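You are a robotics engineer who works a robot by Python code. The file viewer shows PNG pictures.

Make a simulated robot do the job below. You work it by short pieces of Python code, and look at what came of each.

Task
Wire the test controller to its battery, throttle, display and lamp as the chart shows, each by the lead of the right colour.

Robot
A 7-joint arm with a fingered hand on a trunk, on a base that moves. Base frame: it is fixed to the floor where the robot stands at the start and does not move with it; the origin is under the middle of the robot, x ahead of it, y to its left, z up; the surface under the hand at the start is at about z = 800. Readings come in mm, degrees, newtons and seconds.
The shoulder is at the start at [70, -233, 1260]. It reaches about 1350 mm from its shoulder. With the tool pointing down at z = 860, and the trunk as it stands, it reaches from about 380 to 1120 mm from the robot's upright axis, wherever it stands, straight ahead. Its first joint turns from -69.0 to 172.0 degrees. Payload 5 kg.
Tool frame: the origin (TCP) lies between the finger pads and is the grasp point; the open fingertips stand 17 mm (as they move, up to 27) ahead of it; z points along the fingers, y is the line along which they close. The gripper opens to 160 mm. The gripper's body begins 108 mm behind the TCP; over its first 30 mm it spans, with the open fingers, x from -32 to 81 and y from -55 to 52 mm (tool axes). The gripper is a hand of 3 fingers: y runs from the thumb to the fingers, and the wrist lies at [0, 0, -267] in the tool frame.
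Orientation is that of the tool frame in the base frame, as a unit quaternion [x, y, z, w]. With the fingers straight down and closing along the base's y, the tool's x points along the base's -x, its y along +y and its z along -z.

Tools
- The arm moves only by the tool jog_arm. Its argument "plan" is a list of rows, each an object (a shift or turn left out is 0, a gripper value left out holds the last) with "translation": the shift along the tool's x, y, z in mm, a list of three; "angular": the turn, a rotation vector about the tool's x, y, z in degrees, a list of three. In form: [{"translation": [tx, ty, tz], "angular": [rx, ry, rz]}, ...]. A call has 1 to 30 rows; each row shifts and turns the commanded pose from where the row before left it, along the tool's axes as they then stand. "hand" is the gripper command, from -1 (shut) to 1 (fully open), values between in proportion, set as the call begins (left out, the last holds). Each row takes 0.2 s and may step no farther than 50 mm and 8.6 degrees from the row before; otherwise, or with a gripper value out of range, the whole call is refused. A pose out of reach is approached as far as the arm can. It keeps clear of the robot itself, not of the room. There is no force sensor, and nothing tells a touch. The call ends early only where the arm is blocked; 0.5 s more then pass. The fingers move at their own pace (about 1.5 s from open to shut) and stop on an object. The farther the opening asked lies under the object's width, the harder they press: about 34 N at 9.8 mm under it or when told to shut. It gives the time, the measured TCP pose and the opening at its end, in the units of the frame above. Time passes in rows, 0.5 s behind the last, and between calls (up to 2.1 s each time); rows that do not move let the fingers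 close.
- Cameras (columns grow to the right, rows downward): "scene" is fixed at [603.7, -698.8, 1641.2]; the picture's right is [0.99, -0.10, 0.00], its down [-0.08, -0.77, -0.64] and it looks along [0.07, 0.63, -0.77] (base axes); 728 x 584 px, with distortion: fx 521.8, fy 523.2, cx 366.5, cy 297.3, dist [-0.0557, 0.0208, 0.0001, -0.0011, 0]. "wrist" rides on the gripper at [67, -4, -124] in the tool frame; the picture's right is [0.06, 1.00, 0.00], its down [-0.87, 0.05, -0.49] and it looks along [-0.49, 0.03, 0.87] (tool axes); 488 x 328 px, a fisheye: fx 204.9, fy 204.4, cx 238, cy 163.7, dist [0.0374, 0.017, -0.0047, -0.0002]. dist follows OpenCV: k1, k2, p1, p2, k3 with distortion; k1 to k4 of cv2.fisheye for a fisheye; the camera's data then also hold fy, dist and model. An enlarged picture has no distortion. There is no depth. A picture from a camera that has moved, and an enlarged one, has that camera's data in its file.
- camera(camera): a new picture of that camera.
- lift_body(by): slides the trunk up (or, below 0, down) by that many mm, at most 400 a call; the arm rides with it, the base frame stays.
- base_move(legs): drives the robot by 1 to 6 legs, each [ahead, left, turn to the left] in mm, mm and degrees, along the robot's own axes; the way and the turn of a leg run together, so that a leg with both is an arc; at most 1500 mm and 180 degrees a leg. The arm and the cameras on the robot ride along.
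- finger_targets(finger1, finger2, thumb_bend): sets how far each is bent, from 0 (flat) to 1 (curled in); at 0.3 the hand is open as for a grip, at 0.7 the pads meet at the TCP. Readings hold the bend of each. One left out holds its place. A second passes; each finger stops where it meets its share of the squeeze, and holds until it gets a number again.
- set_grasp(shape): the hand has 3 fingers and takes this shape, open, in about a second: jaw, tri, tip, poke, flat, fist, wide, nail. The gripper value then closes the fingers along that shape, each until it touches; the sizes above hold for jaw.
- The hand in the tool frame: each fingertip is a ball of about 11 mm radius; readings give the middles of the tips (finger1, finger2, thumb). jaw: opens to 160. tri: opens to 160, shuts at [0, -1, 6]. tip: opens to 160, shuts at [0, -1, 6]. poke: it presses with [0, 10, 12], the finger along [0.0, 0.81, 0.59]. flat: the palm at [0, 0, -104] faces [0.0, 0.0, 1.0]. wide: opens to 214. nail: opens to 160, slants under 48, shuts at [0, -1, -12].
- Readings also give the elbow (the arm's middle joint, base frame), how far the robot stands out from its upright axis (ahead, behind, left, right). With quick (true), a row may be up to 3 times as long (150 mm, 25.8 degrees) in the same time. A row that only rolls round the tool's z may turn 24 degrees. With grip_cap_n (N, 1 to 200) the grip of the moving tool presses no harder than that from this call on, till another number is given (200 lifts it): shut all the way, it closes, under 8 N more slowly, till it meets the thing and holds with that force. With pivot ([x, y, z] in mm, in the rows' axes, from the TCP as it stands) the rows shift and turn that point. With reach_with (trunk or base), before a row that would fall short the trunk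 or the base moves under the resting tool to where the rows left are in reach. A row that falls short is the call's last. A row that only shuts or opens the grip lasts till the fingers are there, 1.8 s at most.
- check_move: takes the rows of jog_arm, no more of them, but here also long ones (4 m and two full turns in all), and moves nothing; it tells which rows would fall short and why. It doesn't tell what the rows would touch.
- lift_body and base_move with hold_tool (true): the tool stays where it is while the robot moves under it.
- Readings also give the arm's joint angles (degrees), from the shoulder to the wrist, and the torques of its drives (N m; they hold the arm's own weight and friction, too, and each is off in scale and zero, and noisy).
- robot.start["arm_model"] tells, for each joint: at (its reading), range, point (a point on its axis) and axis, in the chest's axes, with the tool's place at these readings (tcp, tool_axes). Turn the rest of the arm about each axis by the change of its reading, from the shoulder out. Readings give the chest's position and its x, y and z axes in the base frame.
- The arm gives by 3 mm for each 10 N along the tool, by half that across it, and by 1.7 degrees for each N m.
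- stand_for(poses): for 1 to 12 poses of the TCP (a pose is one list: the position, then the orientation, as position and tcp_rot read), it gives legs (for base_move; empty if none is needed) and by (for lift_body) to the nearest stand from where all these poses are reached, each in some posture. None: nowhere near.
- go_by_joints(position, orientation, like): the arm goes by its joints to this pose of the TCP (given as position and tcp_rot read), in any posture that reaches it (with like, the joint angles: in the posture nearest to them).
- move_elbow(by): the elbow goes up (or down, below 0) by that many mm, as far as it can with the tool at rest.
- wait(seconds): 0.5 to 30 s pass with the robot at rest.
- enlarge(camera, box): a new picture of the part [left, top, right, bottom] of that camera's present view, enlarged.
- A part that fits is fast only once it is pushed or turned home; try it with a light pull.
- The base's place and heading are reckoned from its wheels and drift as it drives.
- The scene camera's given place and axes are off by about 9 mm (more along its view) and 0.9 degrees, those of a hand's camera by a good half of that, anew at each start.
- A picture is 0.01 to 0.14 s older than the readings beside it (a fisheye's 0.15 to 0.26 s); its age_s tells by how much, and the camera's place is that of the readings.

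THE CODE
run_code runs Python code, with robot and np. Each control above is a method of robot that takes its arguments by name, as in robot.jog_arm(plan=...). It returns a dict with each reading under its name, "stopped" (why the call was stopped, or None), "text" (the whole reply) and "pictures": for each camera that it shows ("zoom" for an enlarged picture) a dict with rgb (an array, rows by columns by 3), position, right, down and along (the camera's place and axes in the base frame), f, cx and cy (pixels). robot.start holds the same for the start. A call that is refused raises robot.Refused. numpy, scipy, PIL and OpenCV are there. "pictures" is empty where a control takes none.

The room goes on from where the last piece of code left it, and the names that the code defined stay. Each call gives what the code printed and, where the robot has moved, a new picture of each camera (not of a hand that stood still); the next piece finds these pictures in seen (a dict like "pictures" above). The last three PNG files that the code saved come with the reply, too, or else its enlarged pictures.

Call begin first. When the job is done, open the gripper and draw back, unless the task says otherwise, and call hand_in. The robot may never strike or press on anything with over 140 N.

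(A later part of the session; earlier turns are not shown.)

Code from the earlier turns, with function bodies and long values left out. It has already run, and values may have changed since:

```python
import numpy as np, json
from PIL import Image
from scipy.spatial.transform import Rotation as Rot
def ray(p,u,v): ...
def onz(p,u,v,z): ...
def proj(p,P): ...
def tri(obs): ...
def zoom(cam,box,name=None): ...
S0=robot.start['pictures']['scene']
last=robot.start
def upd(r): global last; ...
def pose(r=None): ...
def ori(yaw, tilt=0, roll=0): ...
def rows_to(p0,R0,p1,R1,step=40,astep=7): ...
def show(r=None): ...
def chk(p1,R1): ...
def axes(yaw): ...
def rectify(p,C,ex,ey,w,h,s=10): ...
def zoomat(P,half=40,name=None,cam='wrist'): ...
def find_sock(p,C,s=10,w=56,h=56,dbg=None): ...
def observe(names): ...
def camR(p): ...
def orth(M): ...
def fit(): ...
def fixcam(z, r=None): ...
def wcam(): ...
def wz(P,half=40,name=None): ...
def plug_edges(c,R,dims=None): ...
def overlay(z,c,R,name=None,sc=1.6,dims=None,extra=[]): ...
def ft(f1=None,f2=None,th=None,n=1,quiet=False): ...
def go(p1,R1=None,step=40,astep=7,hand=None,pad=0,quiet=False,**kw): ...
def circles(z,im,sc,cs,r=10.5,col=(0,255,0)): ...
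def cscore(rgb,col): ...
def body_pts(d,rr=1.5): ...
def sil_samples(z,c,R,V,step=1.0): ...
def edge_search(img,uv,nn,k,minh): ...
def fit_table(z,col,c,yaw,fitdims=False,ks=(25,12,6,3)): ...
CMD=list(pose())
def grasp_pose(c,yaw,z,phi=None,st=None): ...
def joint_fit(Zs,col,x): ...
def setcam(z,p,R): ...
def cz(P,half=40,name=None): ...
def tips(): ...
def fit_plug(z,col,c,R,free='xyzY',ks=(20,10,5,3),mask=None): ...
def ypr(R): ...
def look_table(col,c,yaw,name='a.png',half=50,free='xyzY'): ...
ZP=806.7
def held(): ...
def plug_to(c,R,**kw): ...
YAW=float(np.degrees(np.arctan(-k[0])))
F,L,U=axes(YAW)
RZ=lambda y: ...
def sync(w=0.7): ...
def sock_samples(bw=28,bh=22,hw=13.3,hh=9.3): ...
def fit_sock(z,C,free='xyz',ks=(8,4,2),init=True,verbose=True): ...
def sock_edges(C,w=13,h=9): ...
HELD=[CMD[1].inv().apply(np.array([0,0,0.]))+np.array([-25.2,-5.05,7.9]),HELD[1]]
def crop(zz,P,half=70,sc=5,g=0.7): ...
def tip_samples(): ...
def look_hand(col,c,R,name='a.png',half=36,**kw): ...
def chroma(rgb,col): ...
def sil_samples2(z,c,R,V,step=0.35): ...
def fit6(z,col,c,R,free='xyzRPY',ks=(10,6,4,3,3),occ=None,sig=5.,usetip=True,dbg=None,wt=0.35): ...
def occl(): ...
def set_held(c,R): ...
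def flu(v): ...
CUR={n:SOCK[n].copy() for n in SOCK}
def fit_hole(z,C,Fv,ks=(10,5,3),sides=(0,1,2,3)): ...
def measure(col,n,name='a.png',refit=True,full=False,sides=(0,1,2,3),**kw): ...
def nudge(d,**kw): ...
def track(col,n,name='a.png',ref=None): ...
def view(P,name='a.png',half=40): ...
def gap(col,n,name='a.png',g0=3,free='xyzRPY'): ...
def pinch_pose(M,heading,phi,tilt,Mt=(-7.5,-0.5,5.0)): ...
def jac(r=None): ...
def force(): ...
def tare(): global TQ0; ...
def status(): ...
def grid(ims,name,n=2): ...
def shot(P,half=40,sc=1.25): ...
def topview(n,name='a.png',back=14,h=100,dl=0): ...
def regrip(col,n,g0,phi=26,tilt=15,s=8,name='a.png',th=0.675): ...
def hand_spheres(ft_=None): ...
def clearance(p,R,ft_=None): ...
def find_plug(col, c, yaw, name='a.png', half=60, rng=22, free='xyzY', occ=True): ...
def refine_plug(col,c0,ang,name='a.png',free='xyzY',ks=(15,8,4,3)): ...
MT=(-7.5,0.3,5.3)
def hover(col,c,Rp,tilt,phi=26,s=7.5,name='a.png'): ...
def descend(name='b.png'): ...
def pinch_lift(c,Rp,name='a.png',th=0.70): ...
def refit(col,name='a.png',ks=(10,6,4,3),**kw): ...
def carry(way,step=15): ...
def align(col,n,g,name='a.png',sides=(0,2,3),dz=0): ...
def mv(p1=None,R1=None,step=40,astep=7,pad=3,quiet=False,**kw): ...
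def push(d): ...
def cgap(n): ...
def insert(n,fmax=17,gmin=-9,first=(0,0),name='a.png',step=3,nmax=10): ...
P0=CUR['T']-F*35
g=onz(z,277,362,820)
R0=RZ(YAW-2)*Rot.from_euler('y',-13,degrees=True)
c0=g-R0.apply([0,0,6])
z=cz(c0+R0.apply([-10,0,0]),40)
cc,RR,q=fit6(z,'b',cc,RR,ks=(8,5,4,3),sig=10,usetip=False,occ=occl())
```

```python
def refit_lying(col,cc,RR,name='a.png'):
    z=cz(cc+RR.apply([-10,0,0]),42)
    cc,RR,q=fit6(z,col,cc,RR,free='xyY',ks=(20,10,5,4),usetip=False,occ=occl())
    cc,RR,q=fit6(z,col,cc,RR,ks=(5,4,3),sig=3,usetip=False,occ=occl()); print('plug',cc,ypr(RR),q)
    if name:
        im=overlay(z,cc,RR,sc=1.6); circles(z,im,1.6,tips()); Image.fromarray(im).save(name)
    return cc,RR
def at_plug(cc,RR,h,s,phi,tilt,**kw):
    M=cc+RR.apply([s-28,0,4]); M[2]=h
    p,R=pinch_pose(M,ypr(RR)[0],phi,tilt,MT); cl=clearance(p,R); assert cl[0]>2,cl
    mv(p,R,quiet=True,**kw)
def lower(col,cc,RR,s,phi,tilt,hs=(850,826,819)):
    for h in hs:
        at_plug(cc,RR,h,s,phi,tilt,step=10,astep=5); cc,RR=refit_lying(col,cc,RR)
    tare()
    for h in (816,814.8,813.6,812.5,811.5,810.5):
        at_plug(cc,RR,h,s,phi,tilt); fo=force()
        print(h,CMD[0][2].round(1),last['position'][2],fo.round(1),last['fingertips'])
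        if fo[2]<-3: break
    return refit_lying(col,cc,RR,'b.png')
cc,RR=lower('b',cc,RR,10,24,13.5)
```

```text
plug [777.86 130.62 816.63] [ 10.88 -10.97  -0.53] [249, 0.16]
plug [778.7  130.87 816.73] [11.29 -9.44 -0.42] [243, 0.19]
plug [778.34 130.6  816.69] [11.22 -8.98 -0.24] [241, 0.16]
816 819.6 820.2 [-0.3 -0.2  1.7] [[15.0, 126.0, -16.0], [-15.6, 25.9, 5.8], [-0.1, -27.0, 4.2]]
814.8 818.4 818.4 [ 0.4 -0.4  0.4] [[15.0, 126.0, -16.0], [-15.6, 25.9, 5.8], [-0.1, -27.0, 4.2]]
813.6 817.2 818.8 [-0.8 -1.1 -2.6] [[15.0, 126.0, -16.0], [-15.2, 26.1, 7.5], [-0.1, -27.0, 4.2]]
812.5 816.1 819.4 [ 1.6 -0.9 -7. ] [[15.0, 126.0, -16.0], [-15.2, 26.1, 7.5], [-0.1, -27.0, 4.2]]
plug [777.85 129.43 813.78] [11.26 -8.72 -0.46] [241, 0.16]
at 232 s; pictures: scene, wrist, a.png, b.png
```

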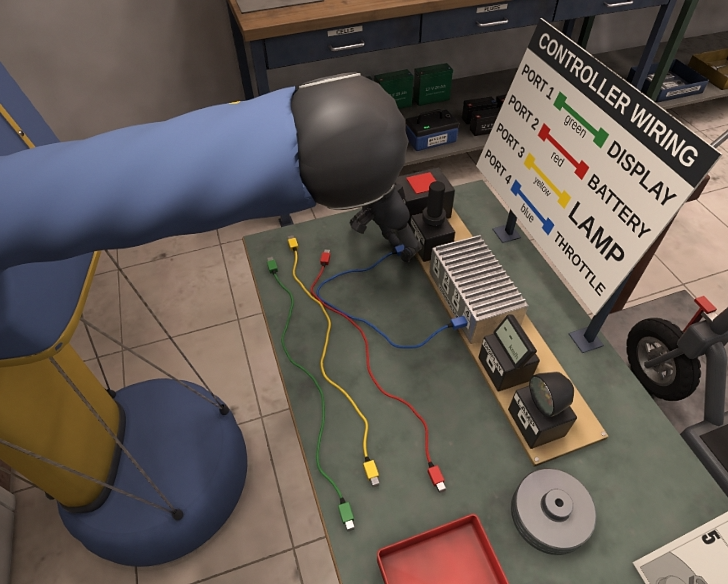

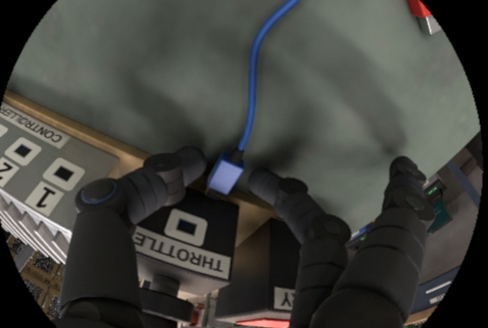

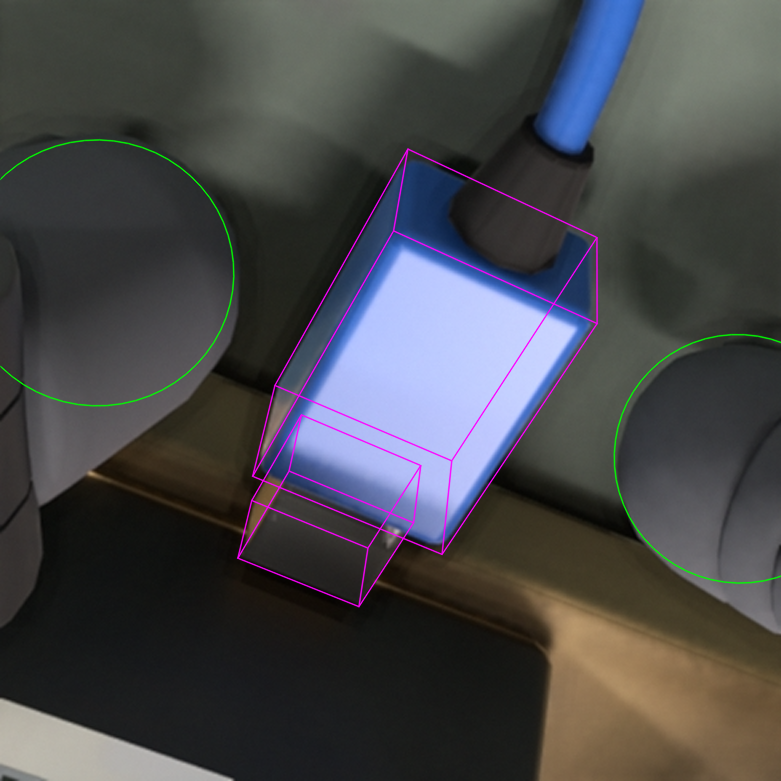

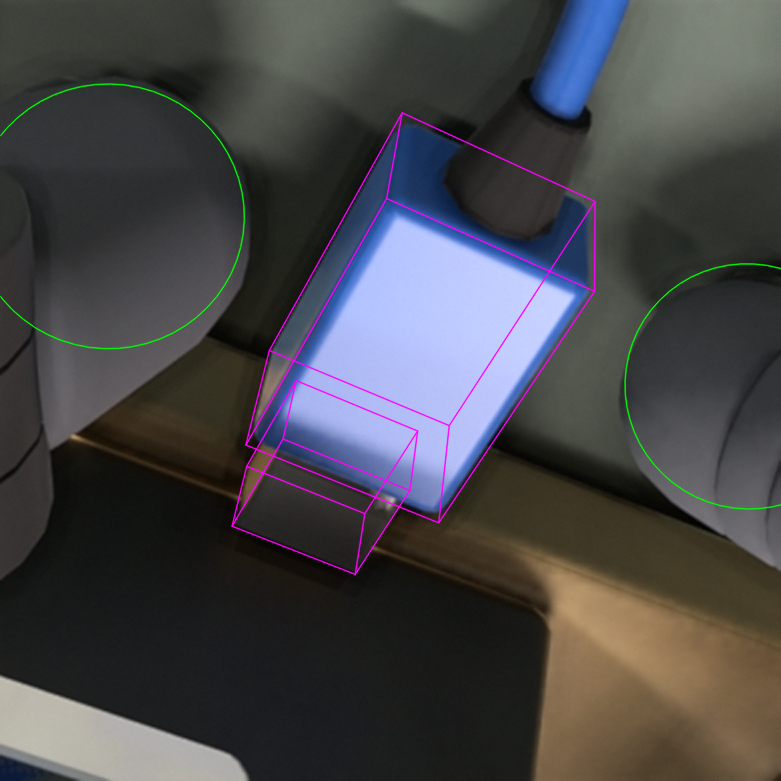

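```python
def depth_info():
    # how far each ball's centre lies below the plug's top face, and its place along the body
    cH,RH=held(); t=RH.inv().apply(tips()[1:]-cH)
    print('   finger2/thumb: s',(t[:,0]+28).round(1),'lat',t[:,1].round(1),'below top',(6.5-t[:,2]).round(1),'hand vs plug',(HELD[1].inv()*Rot.from_quat([0,1,0,0]).inv()).as_euler('YXZ',degrees=True).round(1))
def pinch_lift(col,c,Rp,name='a.png',f2=0.74,th=0.73,back=0):
    ft(None,f2,th,quiet=True); upd(robot.wait(seconds=1.2)); print(last['bend'],last['fingertips'][1:])
    set_held(c,Rp)
    mv(CMD[0]+[0,0,15]-F*back,step=4,quiet=True); print(last['bend'],last['fingertips'][1:])
    o=refit(col,name,ks=(25,15,8,4,3)); depth_info(); return o
mv(CMD[0]+[0,0,1.5],quiet=True)
c_,R_=pinch_lift('b',cc+[0,0,1.3],RR,back=6)
```

```text
[0.0, 0.62, 0.76] [[-14.8, 25.1, 8.1], [-0.3, 1.1, -3.3]]
[0.0, 0.61, 0.79] [[-14.7, 28.2, 8.7], [0.0, 5.2, -5.2]]
plug [771.36 131.   830.08] [11.19 -8.72 -0.45] [1, 0.0] in tool [-24.18  -5.01   8.37]
plug [765.14 128.92 835.02] [ 2.38 -8.68  0.89] [11, 2.27, 0.16, 0.11, -0.06] in tool [-19.12  -3.66   2.04]
   finger2/thumb: s [7.7 6.6] lat [24.6 -3. ] below top [14.3  1. ] hand vs plug [-4.7  1.2 32.7]
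at 238 s; pictures: scene, wrist, a.png
```

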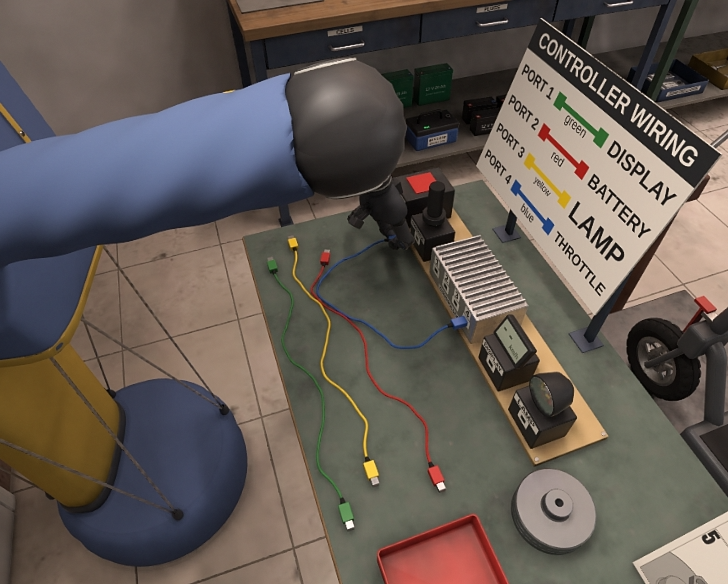

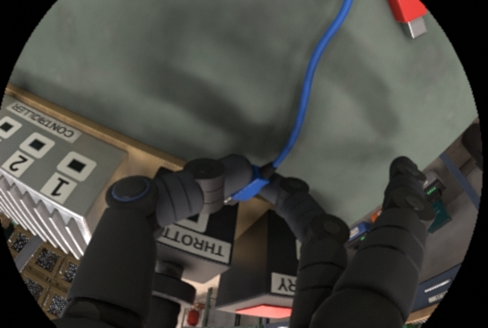

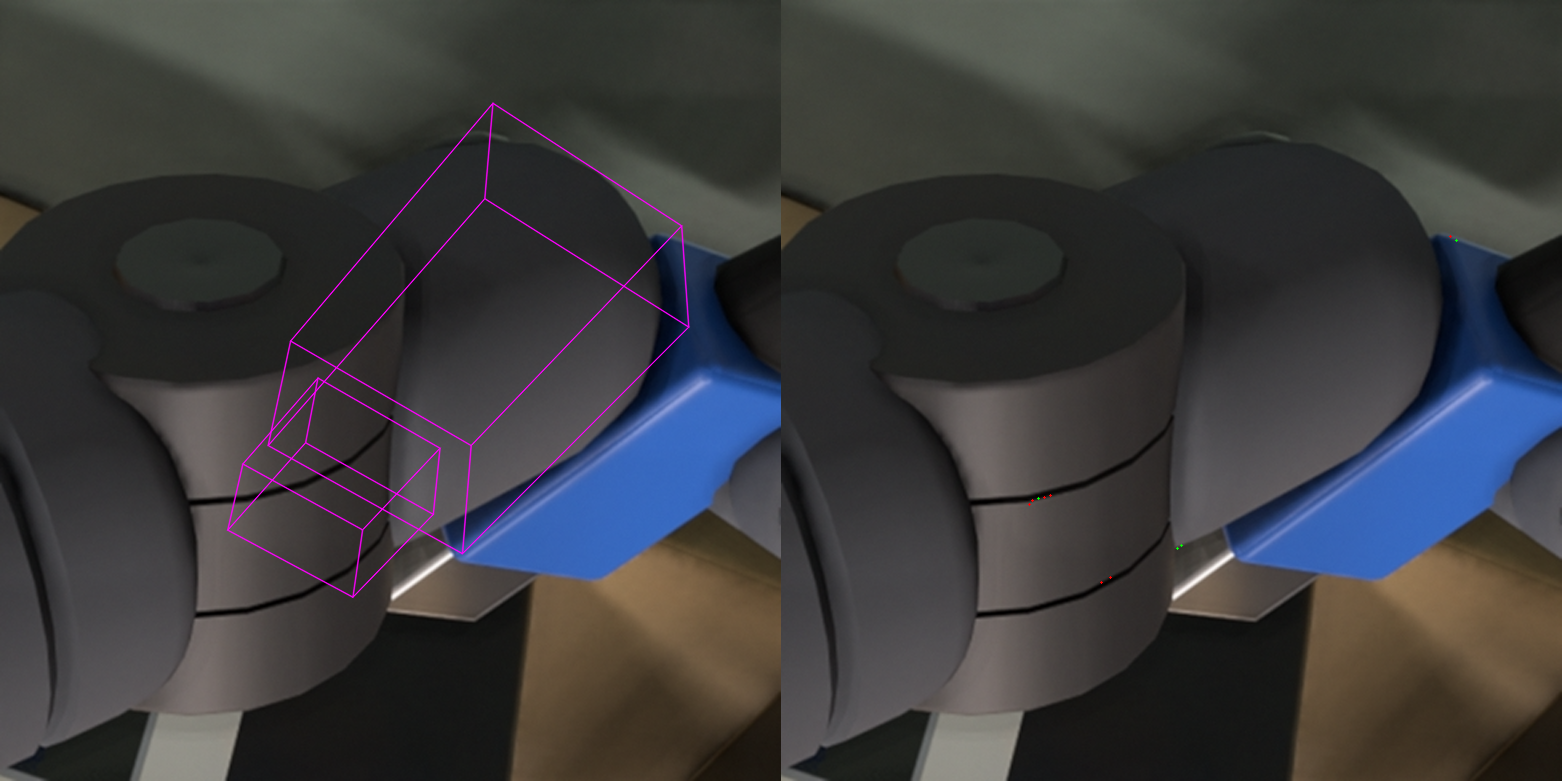

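```python
p,R=CMD; t=np.array(last['fingertips']); Mw=p+R.apply((t[1]+t[2])/2)
z=cz(Mw,40); best=[]
occ_=[(p+R.apply(t[1]),10.5),(p+R.apply(t[2]),11.5),(p+R.apply(t[2]+[-2,-8,-4]),12.)]
for roll in (-20,-35,-50):
  for dy in (-8,0,8):
    for dz in (0,4):
      R0=RZ(11+dy)*Rot.from_euler('y',-9,degrees=True)*Rot.from_euler('x',roll,degrees=True); c0=Mw+R0.apply([18,0,-dz])
      cc,RR,q=fit6(z,'b',c0,R0,ks=(30,20,10,5,3),sig=20,usetip=False,occ=occ_); best.append((q[0]-100*q[1],cc,RR,q))
best.sort(key=lambda b:-b[0])
for b in best[:4]: print(b[1],ypr(b[2]),b[3])
_,cc,RR,q=best[0]; Image.fromarray(overlay(z,cc,RR)).save('a.png')
```

```text
numpy/_core/fromnumeric.py:3860: RuntimeWarning: Mean of empty slice.
  return _methods._mean(a, axis=axis, dtype=dtype,
numpy/_core/_methods.py:144: RuntimeWarning: invalid value encountered in scalar divide
  ret = ret.dtype.type(ret / rcount)
[764.15 141.29 834.53] [ -6.97  -8.23 -29.35] [84, 0.08]
[762.65 138.45 829.97] [  3.  -9. -20.] [0, nan]
[763.06 140.24 835.57] [ -5.01  -5.53 -27.39] [97, 0.08]
[763.06 140.24 835.58] [ -5.01  -5.53 -27.4 ] [97, 0.08]
at 238 s; pictures: a.png
```

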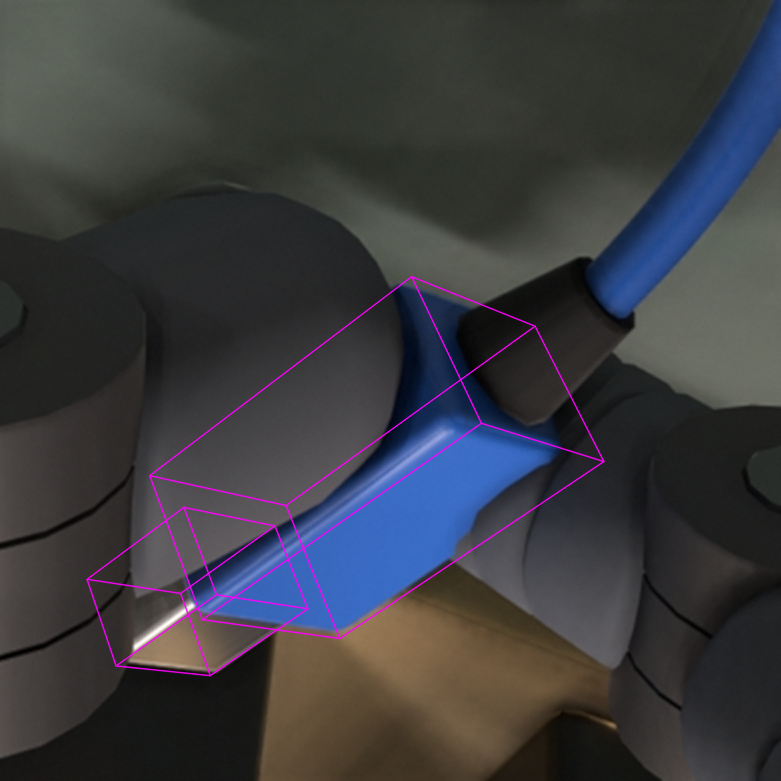

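```python
set_held(cc,RR)
Rt=RZ(10)*Rot.from_euler('y',-3,degrees=True)*Rot.from_euler('x',-12,degrees=True)
plug_to([735,130,830],Rt,step=8,astep=4); print(clearance(*CMD)); tare()
print([ (CMD[0]+CMD[1].apply(c))[2].round(1)-r for c,r in hand_spheres()])
for i in range(8):
    mv(CMD[0]+[0,0,-4 if i<3 else -2],quiet=True); fo=force(); print(held()[0][2].round(1),fo.round(1),last['fingertips'][1:])
    if fo[2]<-2.5: break
view(held()[0],'a.png')
```

```text
cmd [725.04 106.63 822.71] err [-0.34 -0.63  0.09] [-0.02 -0.12 -0.  ] q [99.6, 21.4, -116.7, 105.9, -42.6, 1.0, 31.7]
(29.1, 4, 2)
[np.float64(815.5), np.float64(827.4), np.float64(837.3), np.float64(843.1), np.float64(847.2), np.float64(872.3), np.float64(844.0), np.float64(858.9), np.float64(877.3), np.float64(813.0), np.float64(828.9), np.float64(844.2), np.float64(866.6), np.float64(897.1), np.float64(891.4)]
826.0 [ 1.4  0.8 -2.1] [[-14.7, 28.2, 8.7], [0.2, 5.9, -4.1]]
822.0 [ 0.6  0.1 -0.9] [[-14.7, 28.2, 8.7], [0.2, 5.9, -4.1]]
818.0 [-0.1  0.1 -4.7] [[-14.7, 28.2, 8.7], [-0.2, 5.9, -6.1]]
at 243 s; pictures: scene, wrist, a.png
```

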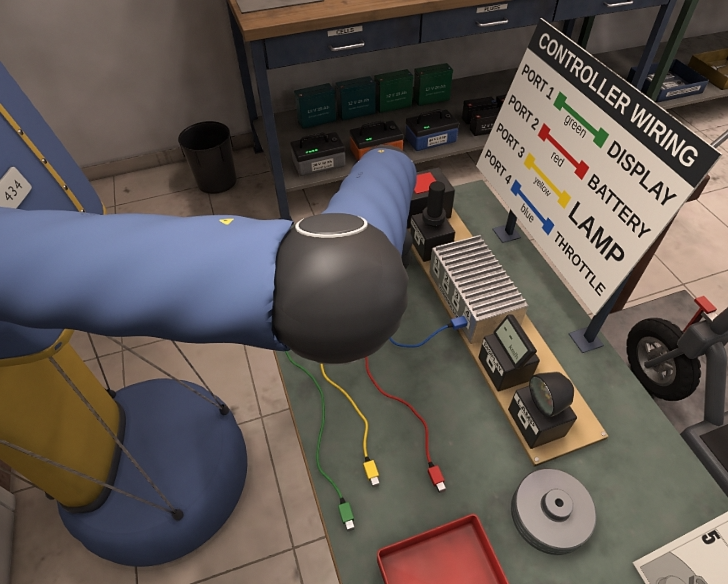

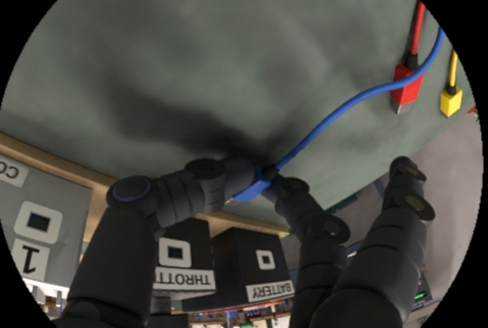

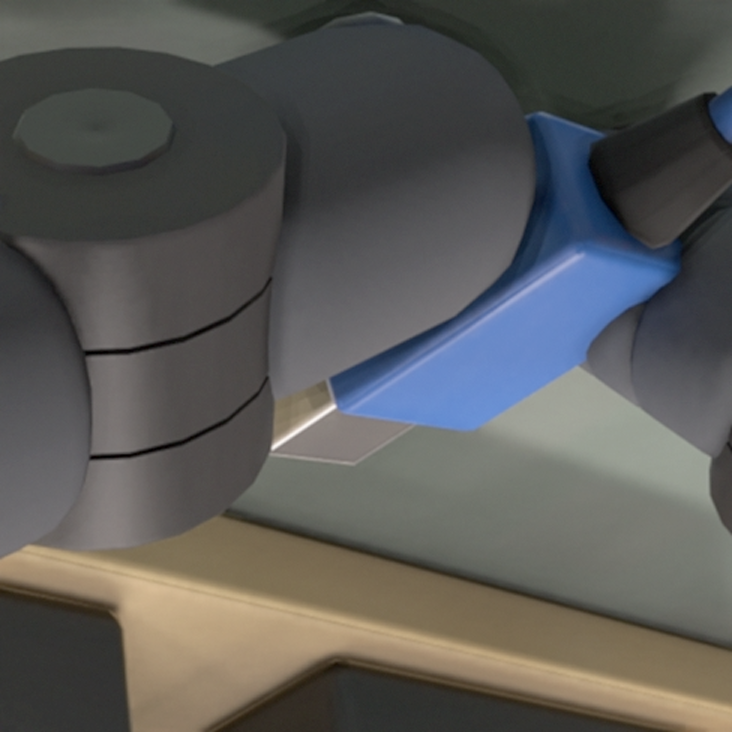

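```python
mv(CMD[0]+[0,0,1.5],quiet=True)
ft(None,0.56,None,n=2)
mv(CMD[0]+[0,0,45],step=8,quiet=True)
mv(*pinch_pose([715,125,875],YAW,24,8,MT),astep=4); sync()
upd(robot.set_grasp(shape='jaw')) if False else None
ft(0.0,0.62,0.62,n=3)
cc,RR=find_plug('b',np.array([722,128,ZP]),10,free='xyzRPY')
```

```text
(None, 0.56, None) [0.0, 0.56, 0.72] [[15.0, 126.0, -16.0], [-15.9, 39.2, 5.7], [0.5, -3.9, 4.1]] 117.7
cmd [708.55 120.07 879.31] err [-0.55 -0.77  0.39] [-0.06  0.04 -0.04] q [108.0, 7.9, -115.5, 104.6, -62.6, 3.5, 58.4]
(0.0, 0.62, 0.62) [0.0, 0.62, 0.62] [[15.0, 126.0, -16.0], [-14.5, 26.8, 6.1], [-0.6, -27.5, 4.2]] 141.5
coarse [759.12 141.02 806.7 ] 3.7 31.3 21.6
plug [759.51 141.85 806.7 ] 3.7 [246, 0.34] | free [759.13 141.64 807.35] [ 3.69 -0.38 -0.22] [247, 0.11]
at 253 s; pictures: scene, wrist, a.png
```

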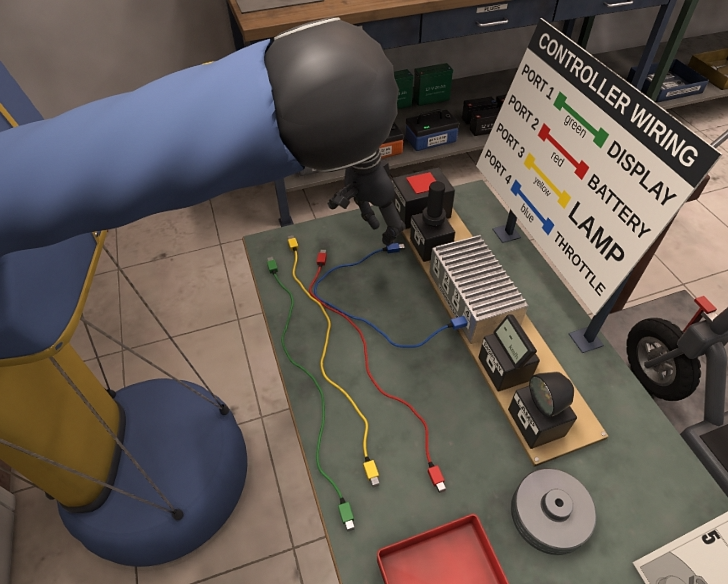

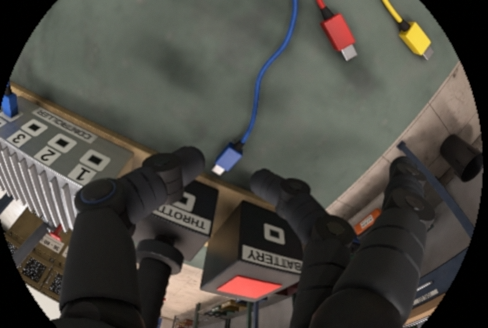

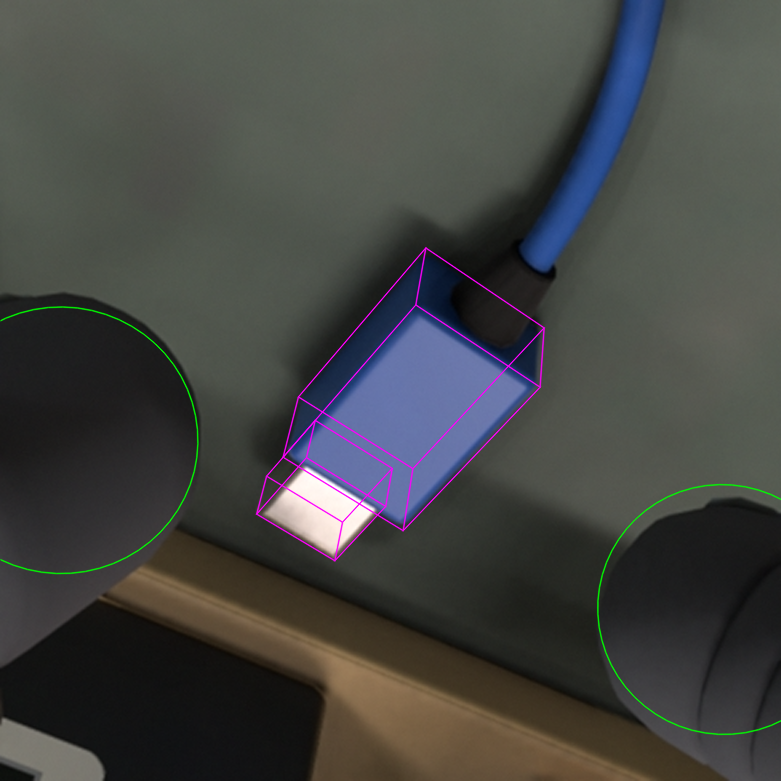

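```python
def lower(col,cc,RR,s,phi,tilt,hs=(850,828)):
    for h in hs:
        at_plug(cc,RR,h,s,phi,tilt,step=10,astep=5); cc,RR=refit_lying(col,cc,RR,None)
    ft(None,0.64,0.64,n=2,quiet=True)
    at_plug(cc,RR,818.5,s,phi,tilt,step=4); cc,RR=refit_lying(col,cc,RR,None)
    tare(); f0=np.array(last['fingertips'])
    for h in np.arange(816,810,-1.0):
        at_plug(cc,RR,h,s,phi,tilt); fo=force()
        print(h,CMD[0][2].round(1),last['position'][2],fo.round(1),last['fingertips'][1:])
        if fo[2]<-3: break
    at_plug(cc,RR,h+1.2,s,phi,tilt); print(force().round(1))
    return refit_lying(col,cc,RR,'b.png')
def pinch_lift(col,c,Rp,name='a.png',f2=0.705,th=0.68,back=0):
    ft(None,f2,th,quiet=True); upd(robot.wait(seconds=1.0)); print(last['bend'],last['fingertips'][1:],force().round(1))
    set_held(c,Rp)
    mv(CMD[0]+[0,0,18]-F*back,step=4,quiet=True); print(last['bend'],last['fingertips'][1:])
    o=refit(col,name,ks=(25,15,8,4,3)); depth_info(); return o
cc,RR=lower('b',cc,RR,9,25,11)
c_,R_=pinch_lift('b',cc,RR)
```

```text
plug [759.19 141.12 809.12] [ 3.9  -0.32 -0.29] [249, 0.14]
plug [758.63 141.1  809.07] [ 3.52 -0.26 -0.17] [249, 0.12]
plug [759.16 141.51 809.1 ] [ 3.61 -0.11 -0.15] [246, 0.13]
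816.0 819.9 819.5 [-0.  -0.1 -0.1] [[-14.6, 23.4, 6.3], [-0.3, -23.3, 4.5]]
815.0 818.9 817.9 [-0.1 -0.1 -0.5] [[-14.6, 23.4, 6.3], [-0.3, -23.3, 4.5]]
814.0 817.9 817.7 [ 0.1  1.3 -3. ] [[-15.5, 21.6, 6.0], [-0.3, -23.3, 4.5]]
813.0 816.9 817.7 [ 0.7  1.4 -5.6] [[-14.4, 23.3, 6.3], [-0.3, -23.3, 4.5]]
[ 0.2 -0.1 -0.5]
plug [759.57 141.07 807.86] [ 3.61 -0.05 -0.44] [247, 0.13]
[0.0, 0.67, 0.67] [[-15.2, 14.1, 9.5], [-0.1, -15.7, 3.2]] [ 0.8  0.1 -5.4]
[0.0, 0.67, 0.67] [[-15.0, 14.5, 8.8], [0.0, -15.4, 3.3]]
plug [759.85 138.22 825.87] [-1.47 -0.09 -0.44] [95, 1.07] in tool [-22.33 -10.29  15.24]
plug [758.87 137.86 825.95] [ -3.23   0.77 -17.02] [151, 0.21, -0.42, 0.25, -0.04] in tool [-21.33 -10.16  14.97]
   finger2/thumb: s [ 8.7 10.6] lat [ 15.9 -17.6] below top [-1.2  3.6] hand vs plug [-12.3  18.   28.1]
at 268 s; pictures: scene, wrist, b.png, a.png
```

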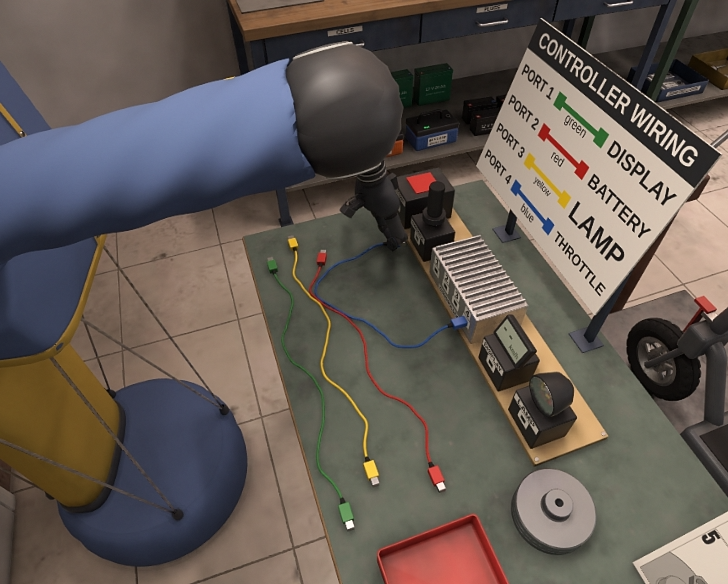

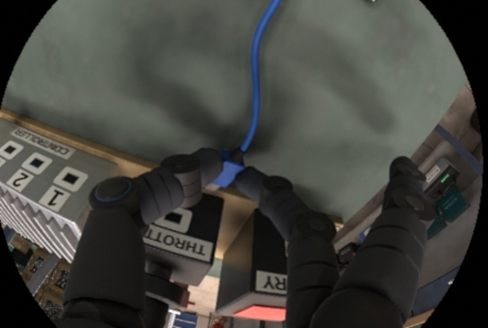

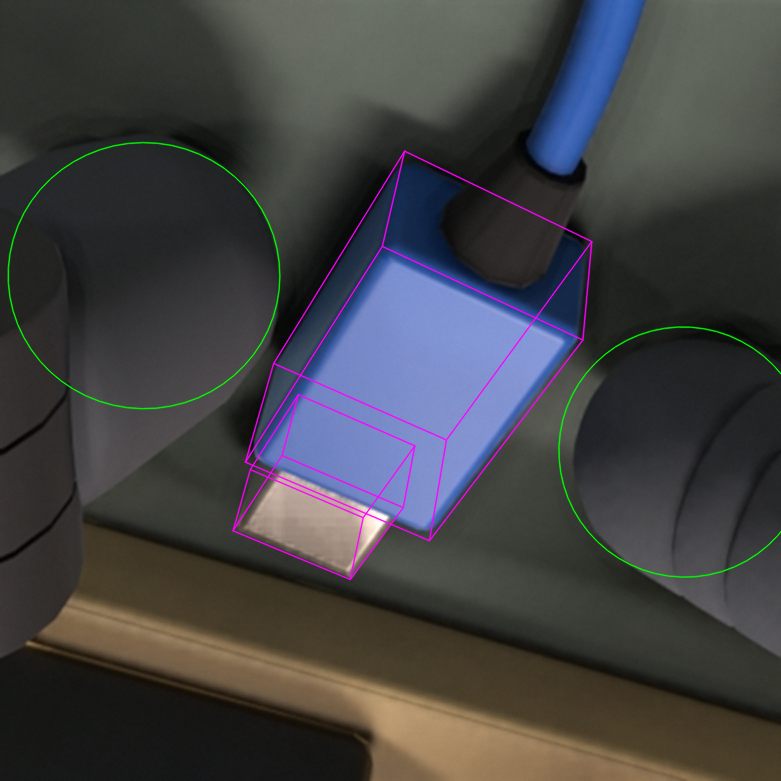

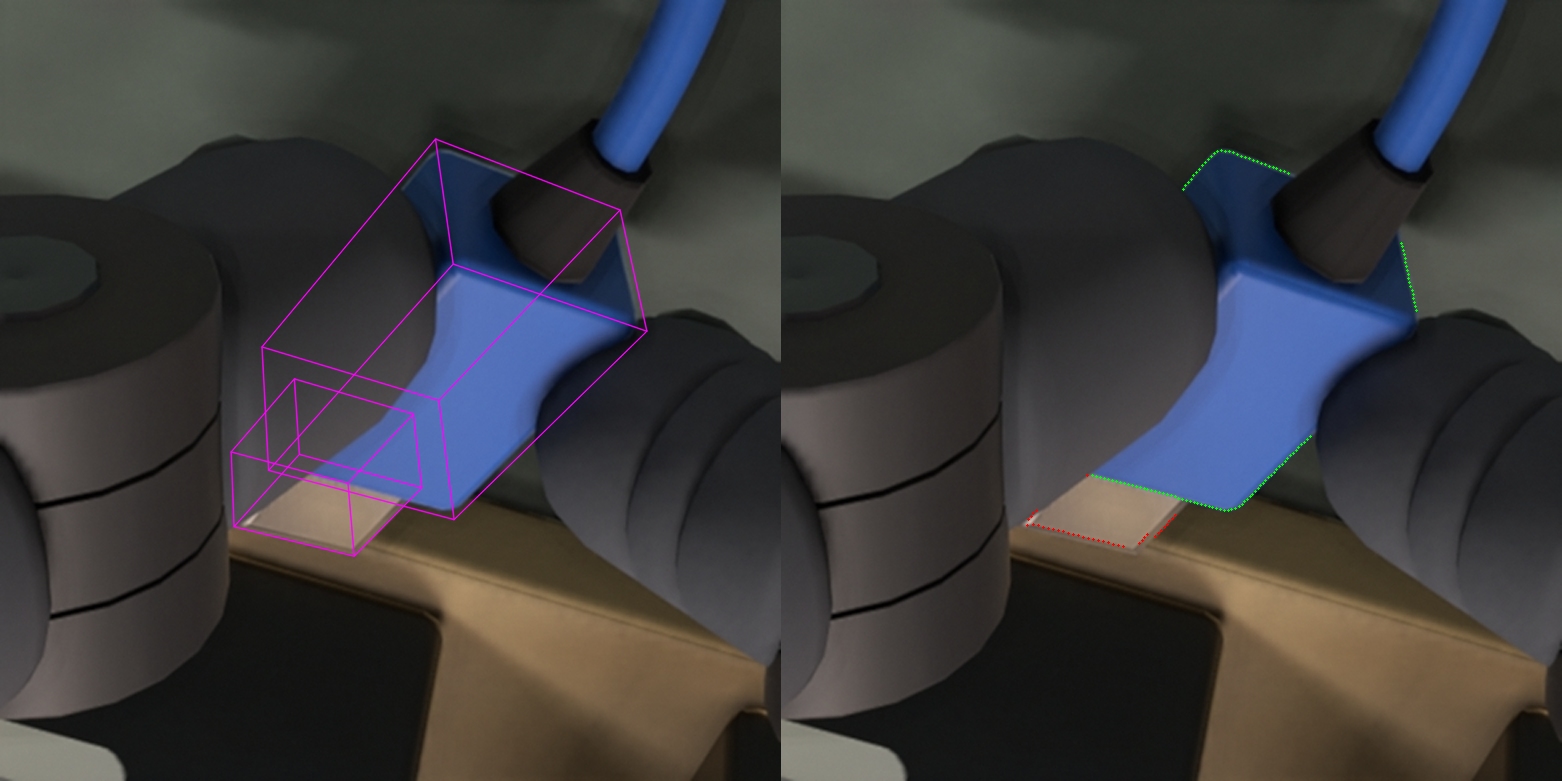

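```python
def carry(way,step=15):
    for c,y in way:
        R=(RZ(y) if np.isscalar(y) else y)*HELD[1].inv(); p=np.array(c,float)-R.apply(HELD[0])
        p0,R0=CMD; rv=(R0.inv()*R).as_rotvec()
        cl=min(clearance(p0+(p-p0)*t,R0*Rot.from_rotvec(rv*t)) for t in np.linspace(0,1,8))
        assert cl[0]>2,cl
        mv(p,R,step=step,astep=5,quiet=True)
    print('at',held()[0],last['joint angles'],'err',pose()[0]-CMD[0],last['fingertips'][1:])
RX=lambda a:Rot.from_euler('x',a,degrees=True)
print(onz(S0,321,257,807))
carry([([730,140,850],RZ(10)*RX(-15)),([650,180,860],RZ(60)*RX(-15))])
cB,RB=find_plug('r',np.array([592,128,ZP]),80,'a.png',half=50)
```

```text
[587.83 112.66 807.  ]
at [650. 180. 860.] [109.7, 9.1, -118.6, 112.0, -48.8, 3.5, 9.7] err [-1.31 -0.84 -1.92] [[-15.0, 14.5, 8.8], [0.0, -15.4, 3.3]]
coarse [585.83 138.05 806.7 ] 79.4 29.9 22.0
plug [584.88 138.38 806.7 ] 79.2 [256, 0.3] | free [585.16 137.86 807.79] [79.45  0.    0.  ] [254, 0.13]
at 272 s; pictures: scene, wrist, a.png
```

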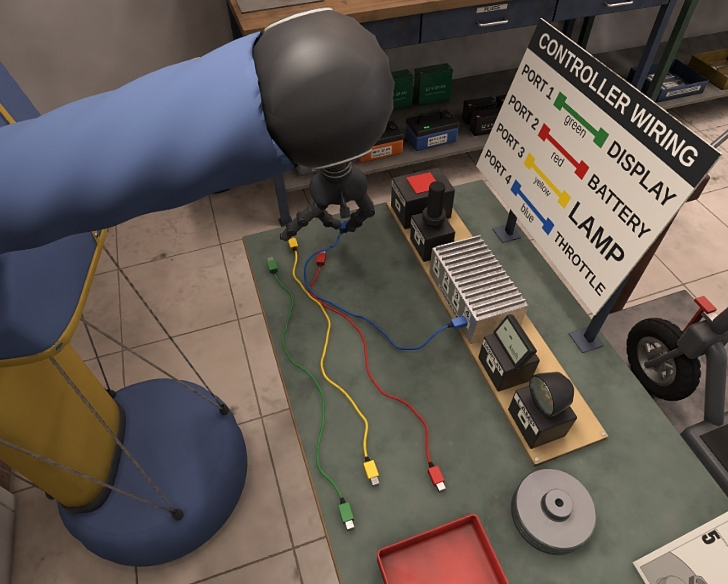

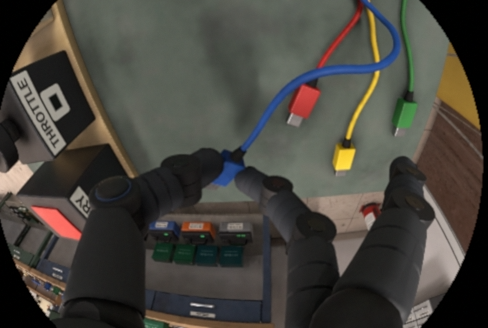

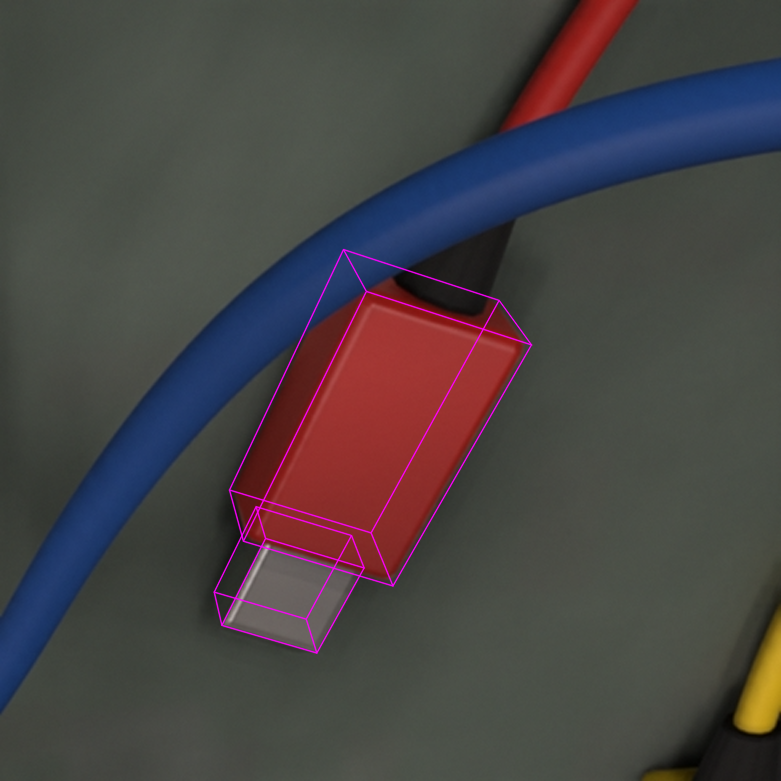

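```python
def over(cB,RB,h,tilt,phi=27,quiet=True,**kw):
    # put the middle between the two pinching tips over the middle of plug B, h above B's axis
    t=np.array(last['fingertips']); Mt=np.array([-7.5,(t[1,1]+t[2,1])/2,5.3])
    M=cB+RB.apply([-14,0,0])+U*h
    p,R=pinch_pose(M,ypr(RB)[0],phi,tilt,Mt); assert clearance(p,R)[0]>2
    mv(p,R,quiet=quiet,**kw)
over(cB,RB,50,11,step=12,astep=5)
cB,RB=refit_lying('r',cB,RB,'a.png')
over(cB,RB,26,11,step=8)
refit('b','b.png'); depth_info(); print(RB.inv().apply(held()[0]-cB))
zoomat(cB,30,'c.png',cam='scene')
```

```text
plug [584.9  139.21 808.9 ] [79.74  0.72 -0.3 ] [192, 0.1]
plug [588.64 142.46 828.94] [ 72.9    0.12 -17.41] [114, 0.54] in tool [-20.67 -10.64  14.74]
plug [588.1  143.21 827.63] [ 74.14   1.55 -19.58] [140, 0.09, -0.0, 0.25, -0.22] in tool [-21.32 -10.22  16.14]
   finger2/thumb: s [ 8.2 10.5] lat [ 15.2 -18.1] below top [-2.6  3.4] hand vs plug [-13.3  20.2  28.1]
[ 4.27 -2.53 18.77]
at 276 s; pictures: scene, wrist, a.png, b.png, c.png
```

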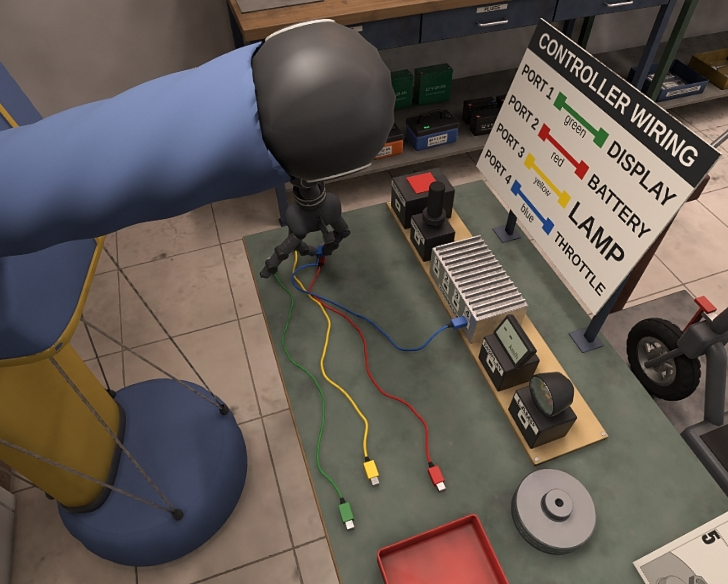

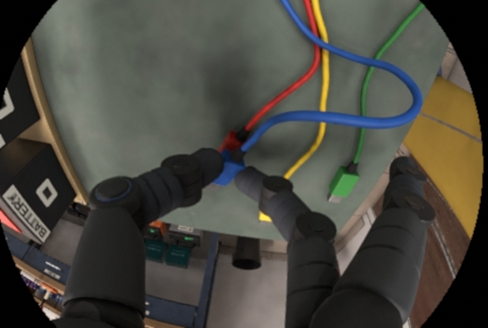

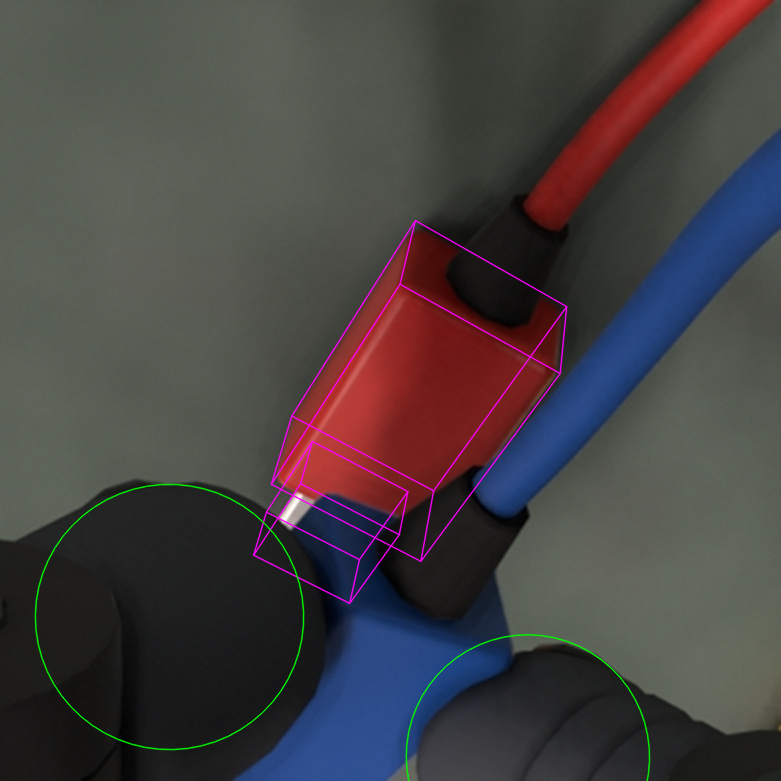

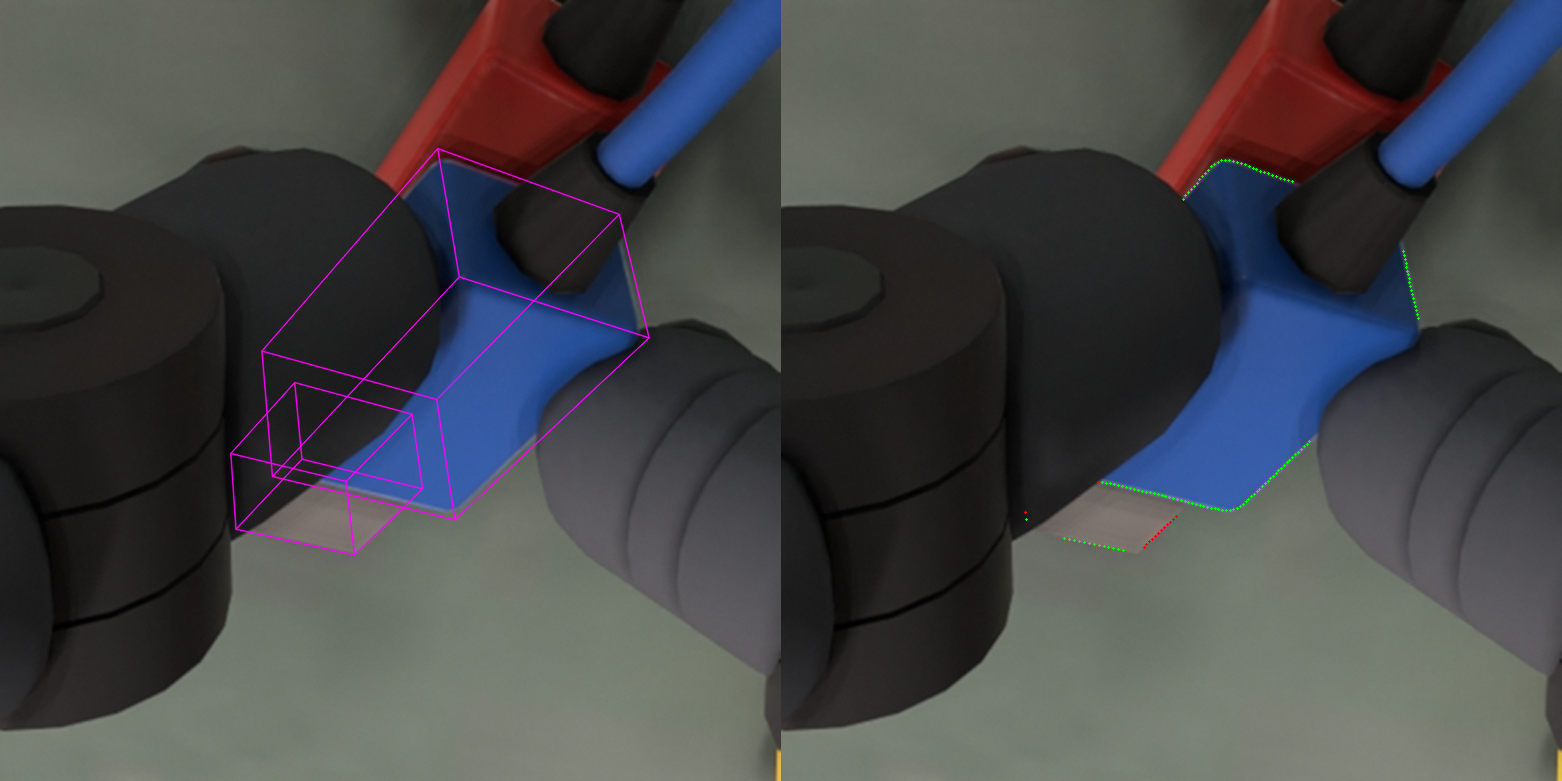

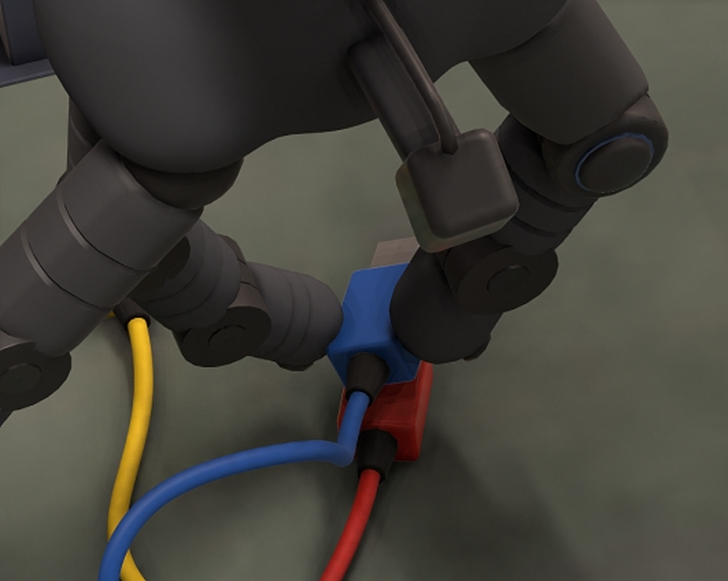

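```python
def bpress(col,cB,RB,tilt,hs=(23,21,19,17,15,13,11.5,10),fmax=20):
    tare(); ims=[]; p0=CMD[0].copy(); h0=26
    for h in hs:
        push([0,0,(h-h0)]); h0=h; fo=force(); print('h',h)
        ims.append(shot(cB+RB.apply([-8,0,13]),sc=0.8))
        if -fo[2]>fmax or last['stopped']: break
    grid(ims,'a.png',4); return h
h=bpress('b',cB,RB,11,hs=(23,21,19,17,15,13))
```

```text
err FLU [-0.07  0.06 -1.57] force FLU [-0.4  0.5 -0.2] tips [[-15.0, 15.5, 9.5], [0.0, -15.4, 3.3]]
h 23
   err FLU [-1.01 -0.02 -0.57] force FLU [-0.8  0.8 -4.8] tips [[-15.0, 15.5, 9.5], [-0.8, -14.1, 2.5]]
h 21
   err FLU [-0.99  0.07  1.13] force FLU [-0.7  0.2 -8.9] tips [[-15.0, 15.5, 9.5], [-0.8, -14.1, 2.5]]
h 19
   err FLU [-2.37 -0.53 -1.37] force FLU [-0.3  0.5 -1.8] tips [[-14.8, 11.6, 5.9], [0.1, -18.6, 7.2]]
h 17
   err FLU [-1.66 -2.34  0.23] force FLU [-0.5  0.6 -1.6] tips [[-14.6, 7.7, 6.0], [0.1, -18.6, 7.2]]
h 15
   err FLU [-2.24 -0.45 -1.97] force FLU [ 0.2  0.4 -2.1] tips [[-15.6, 5.1, 3.7], [0.0, -23.6, 5.2]]
h 13
at 282 s; pictures: scene, wrist, a.png
```

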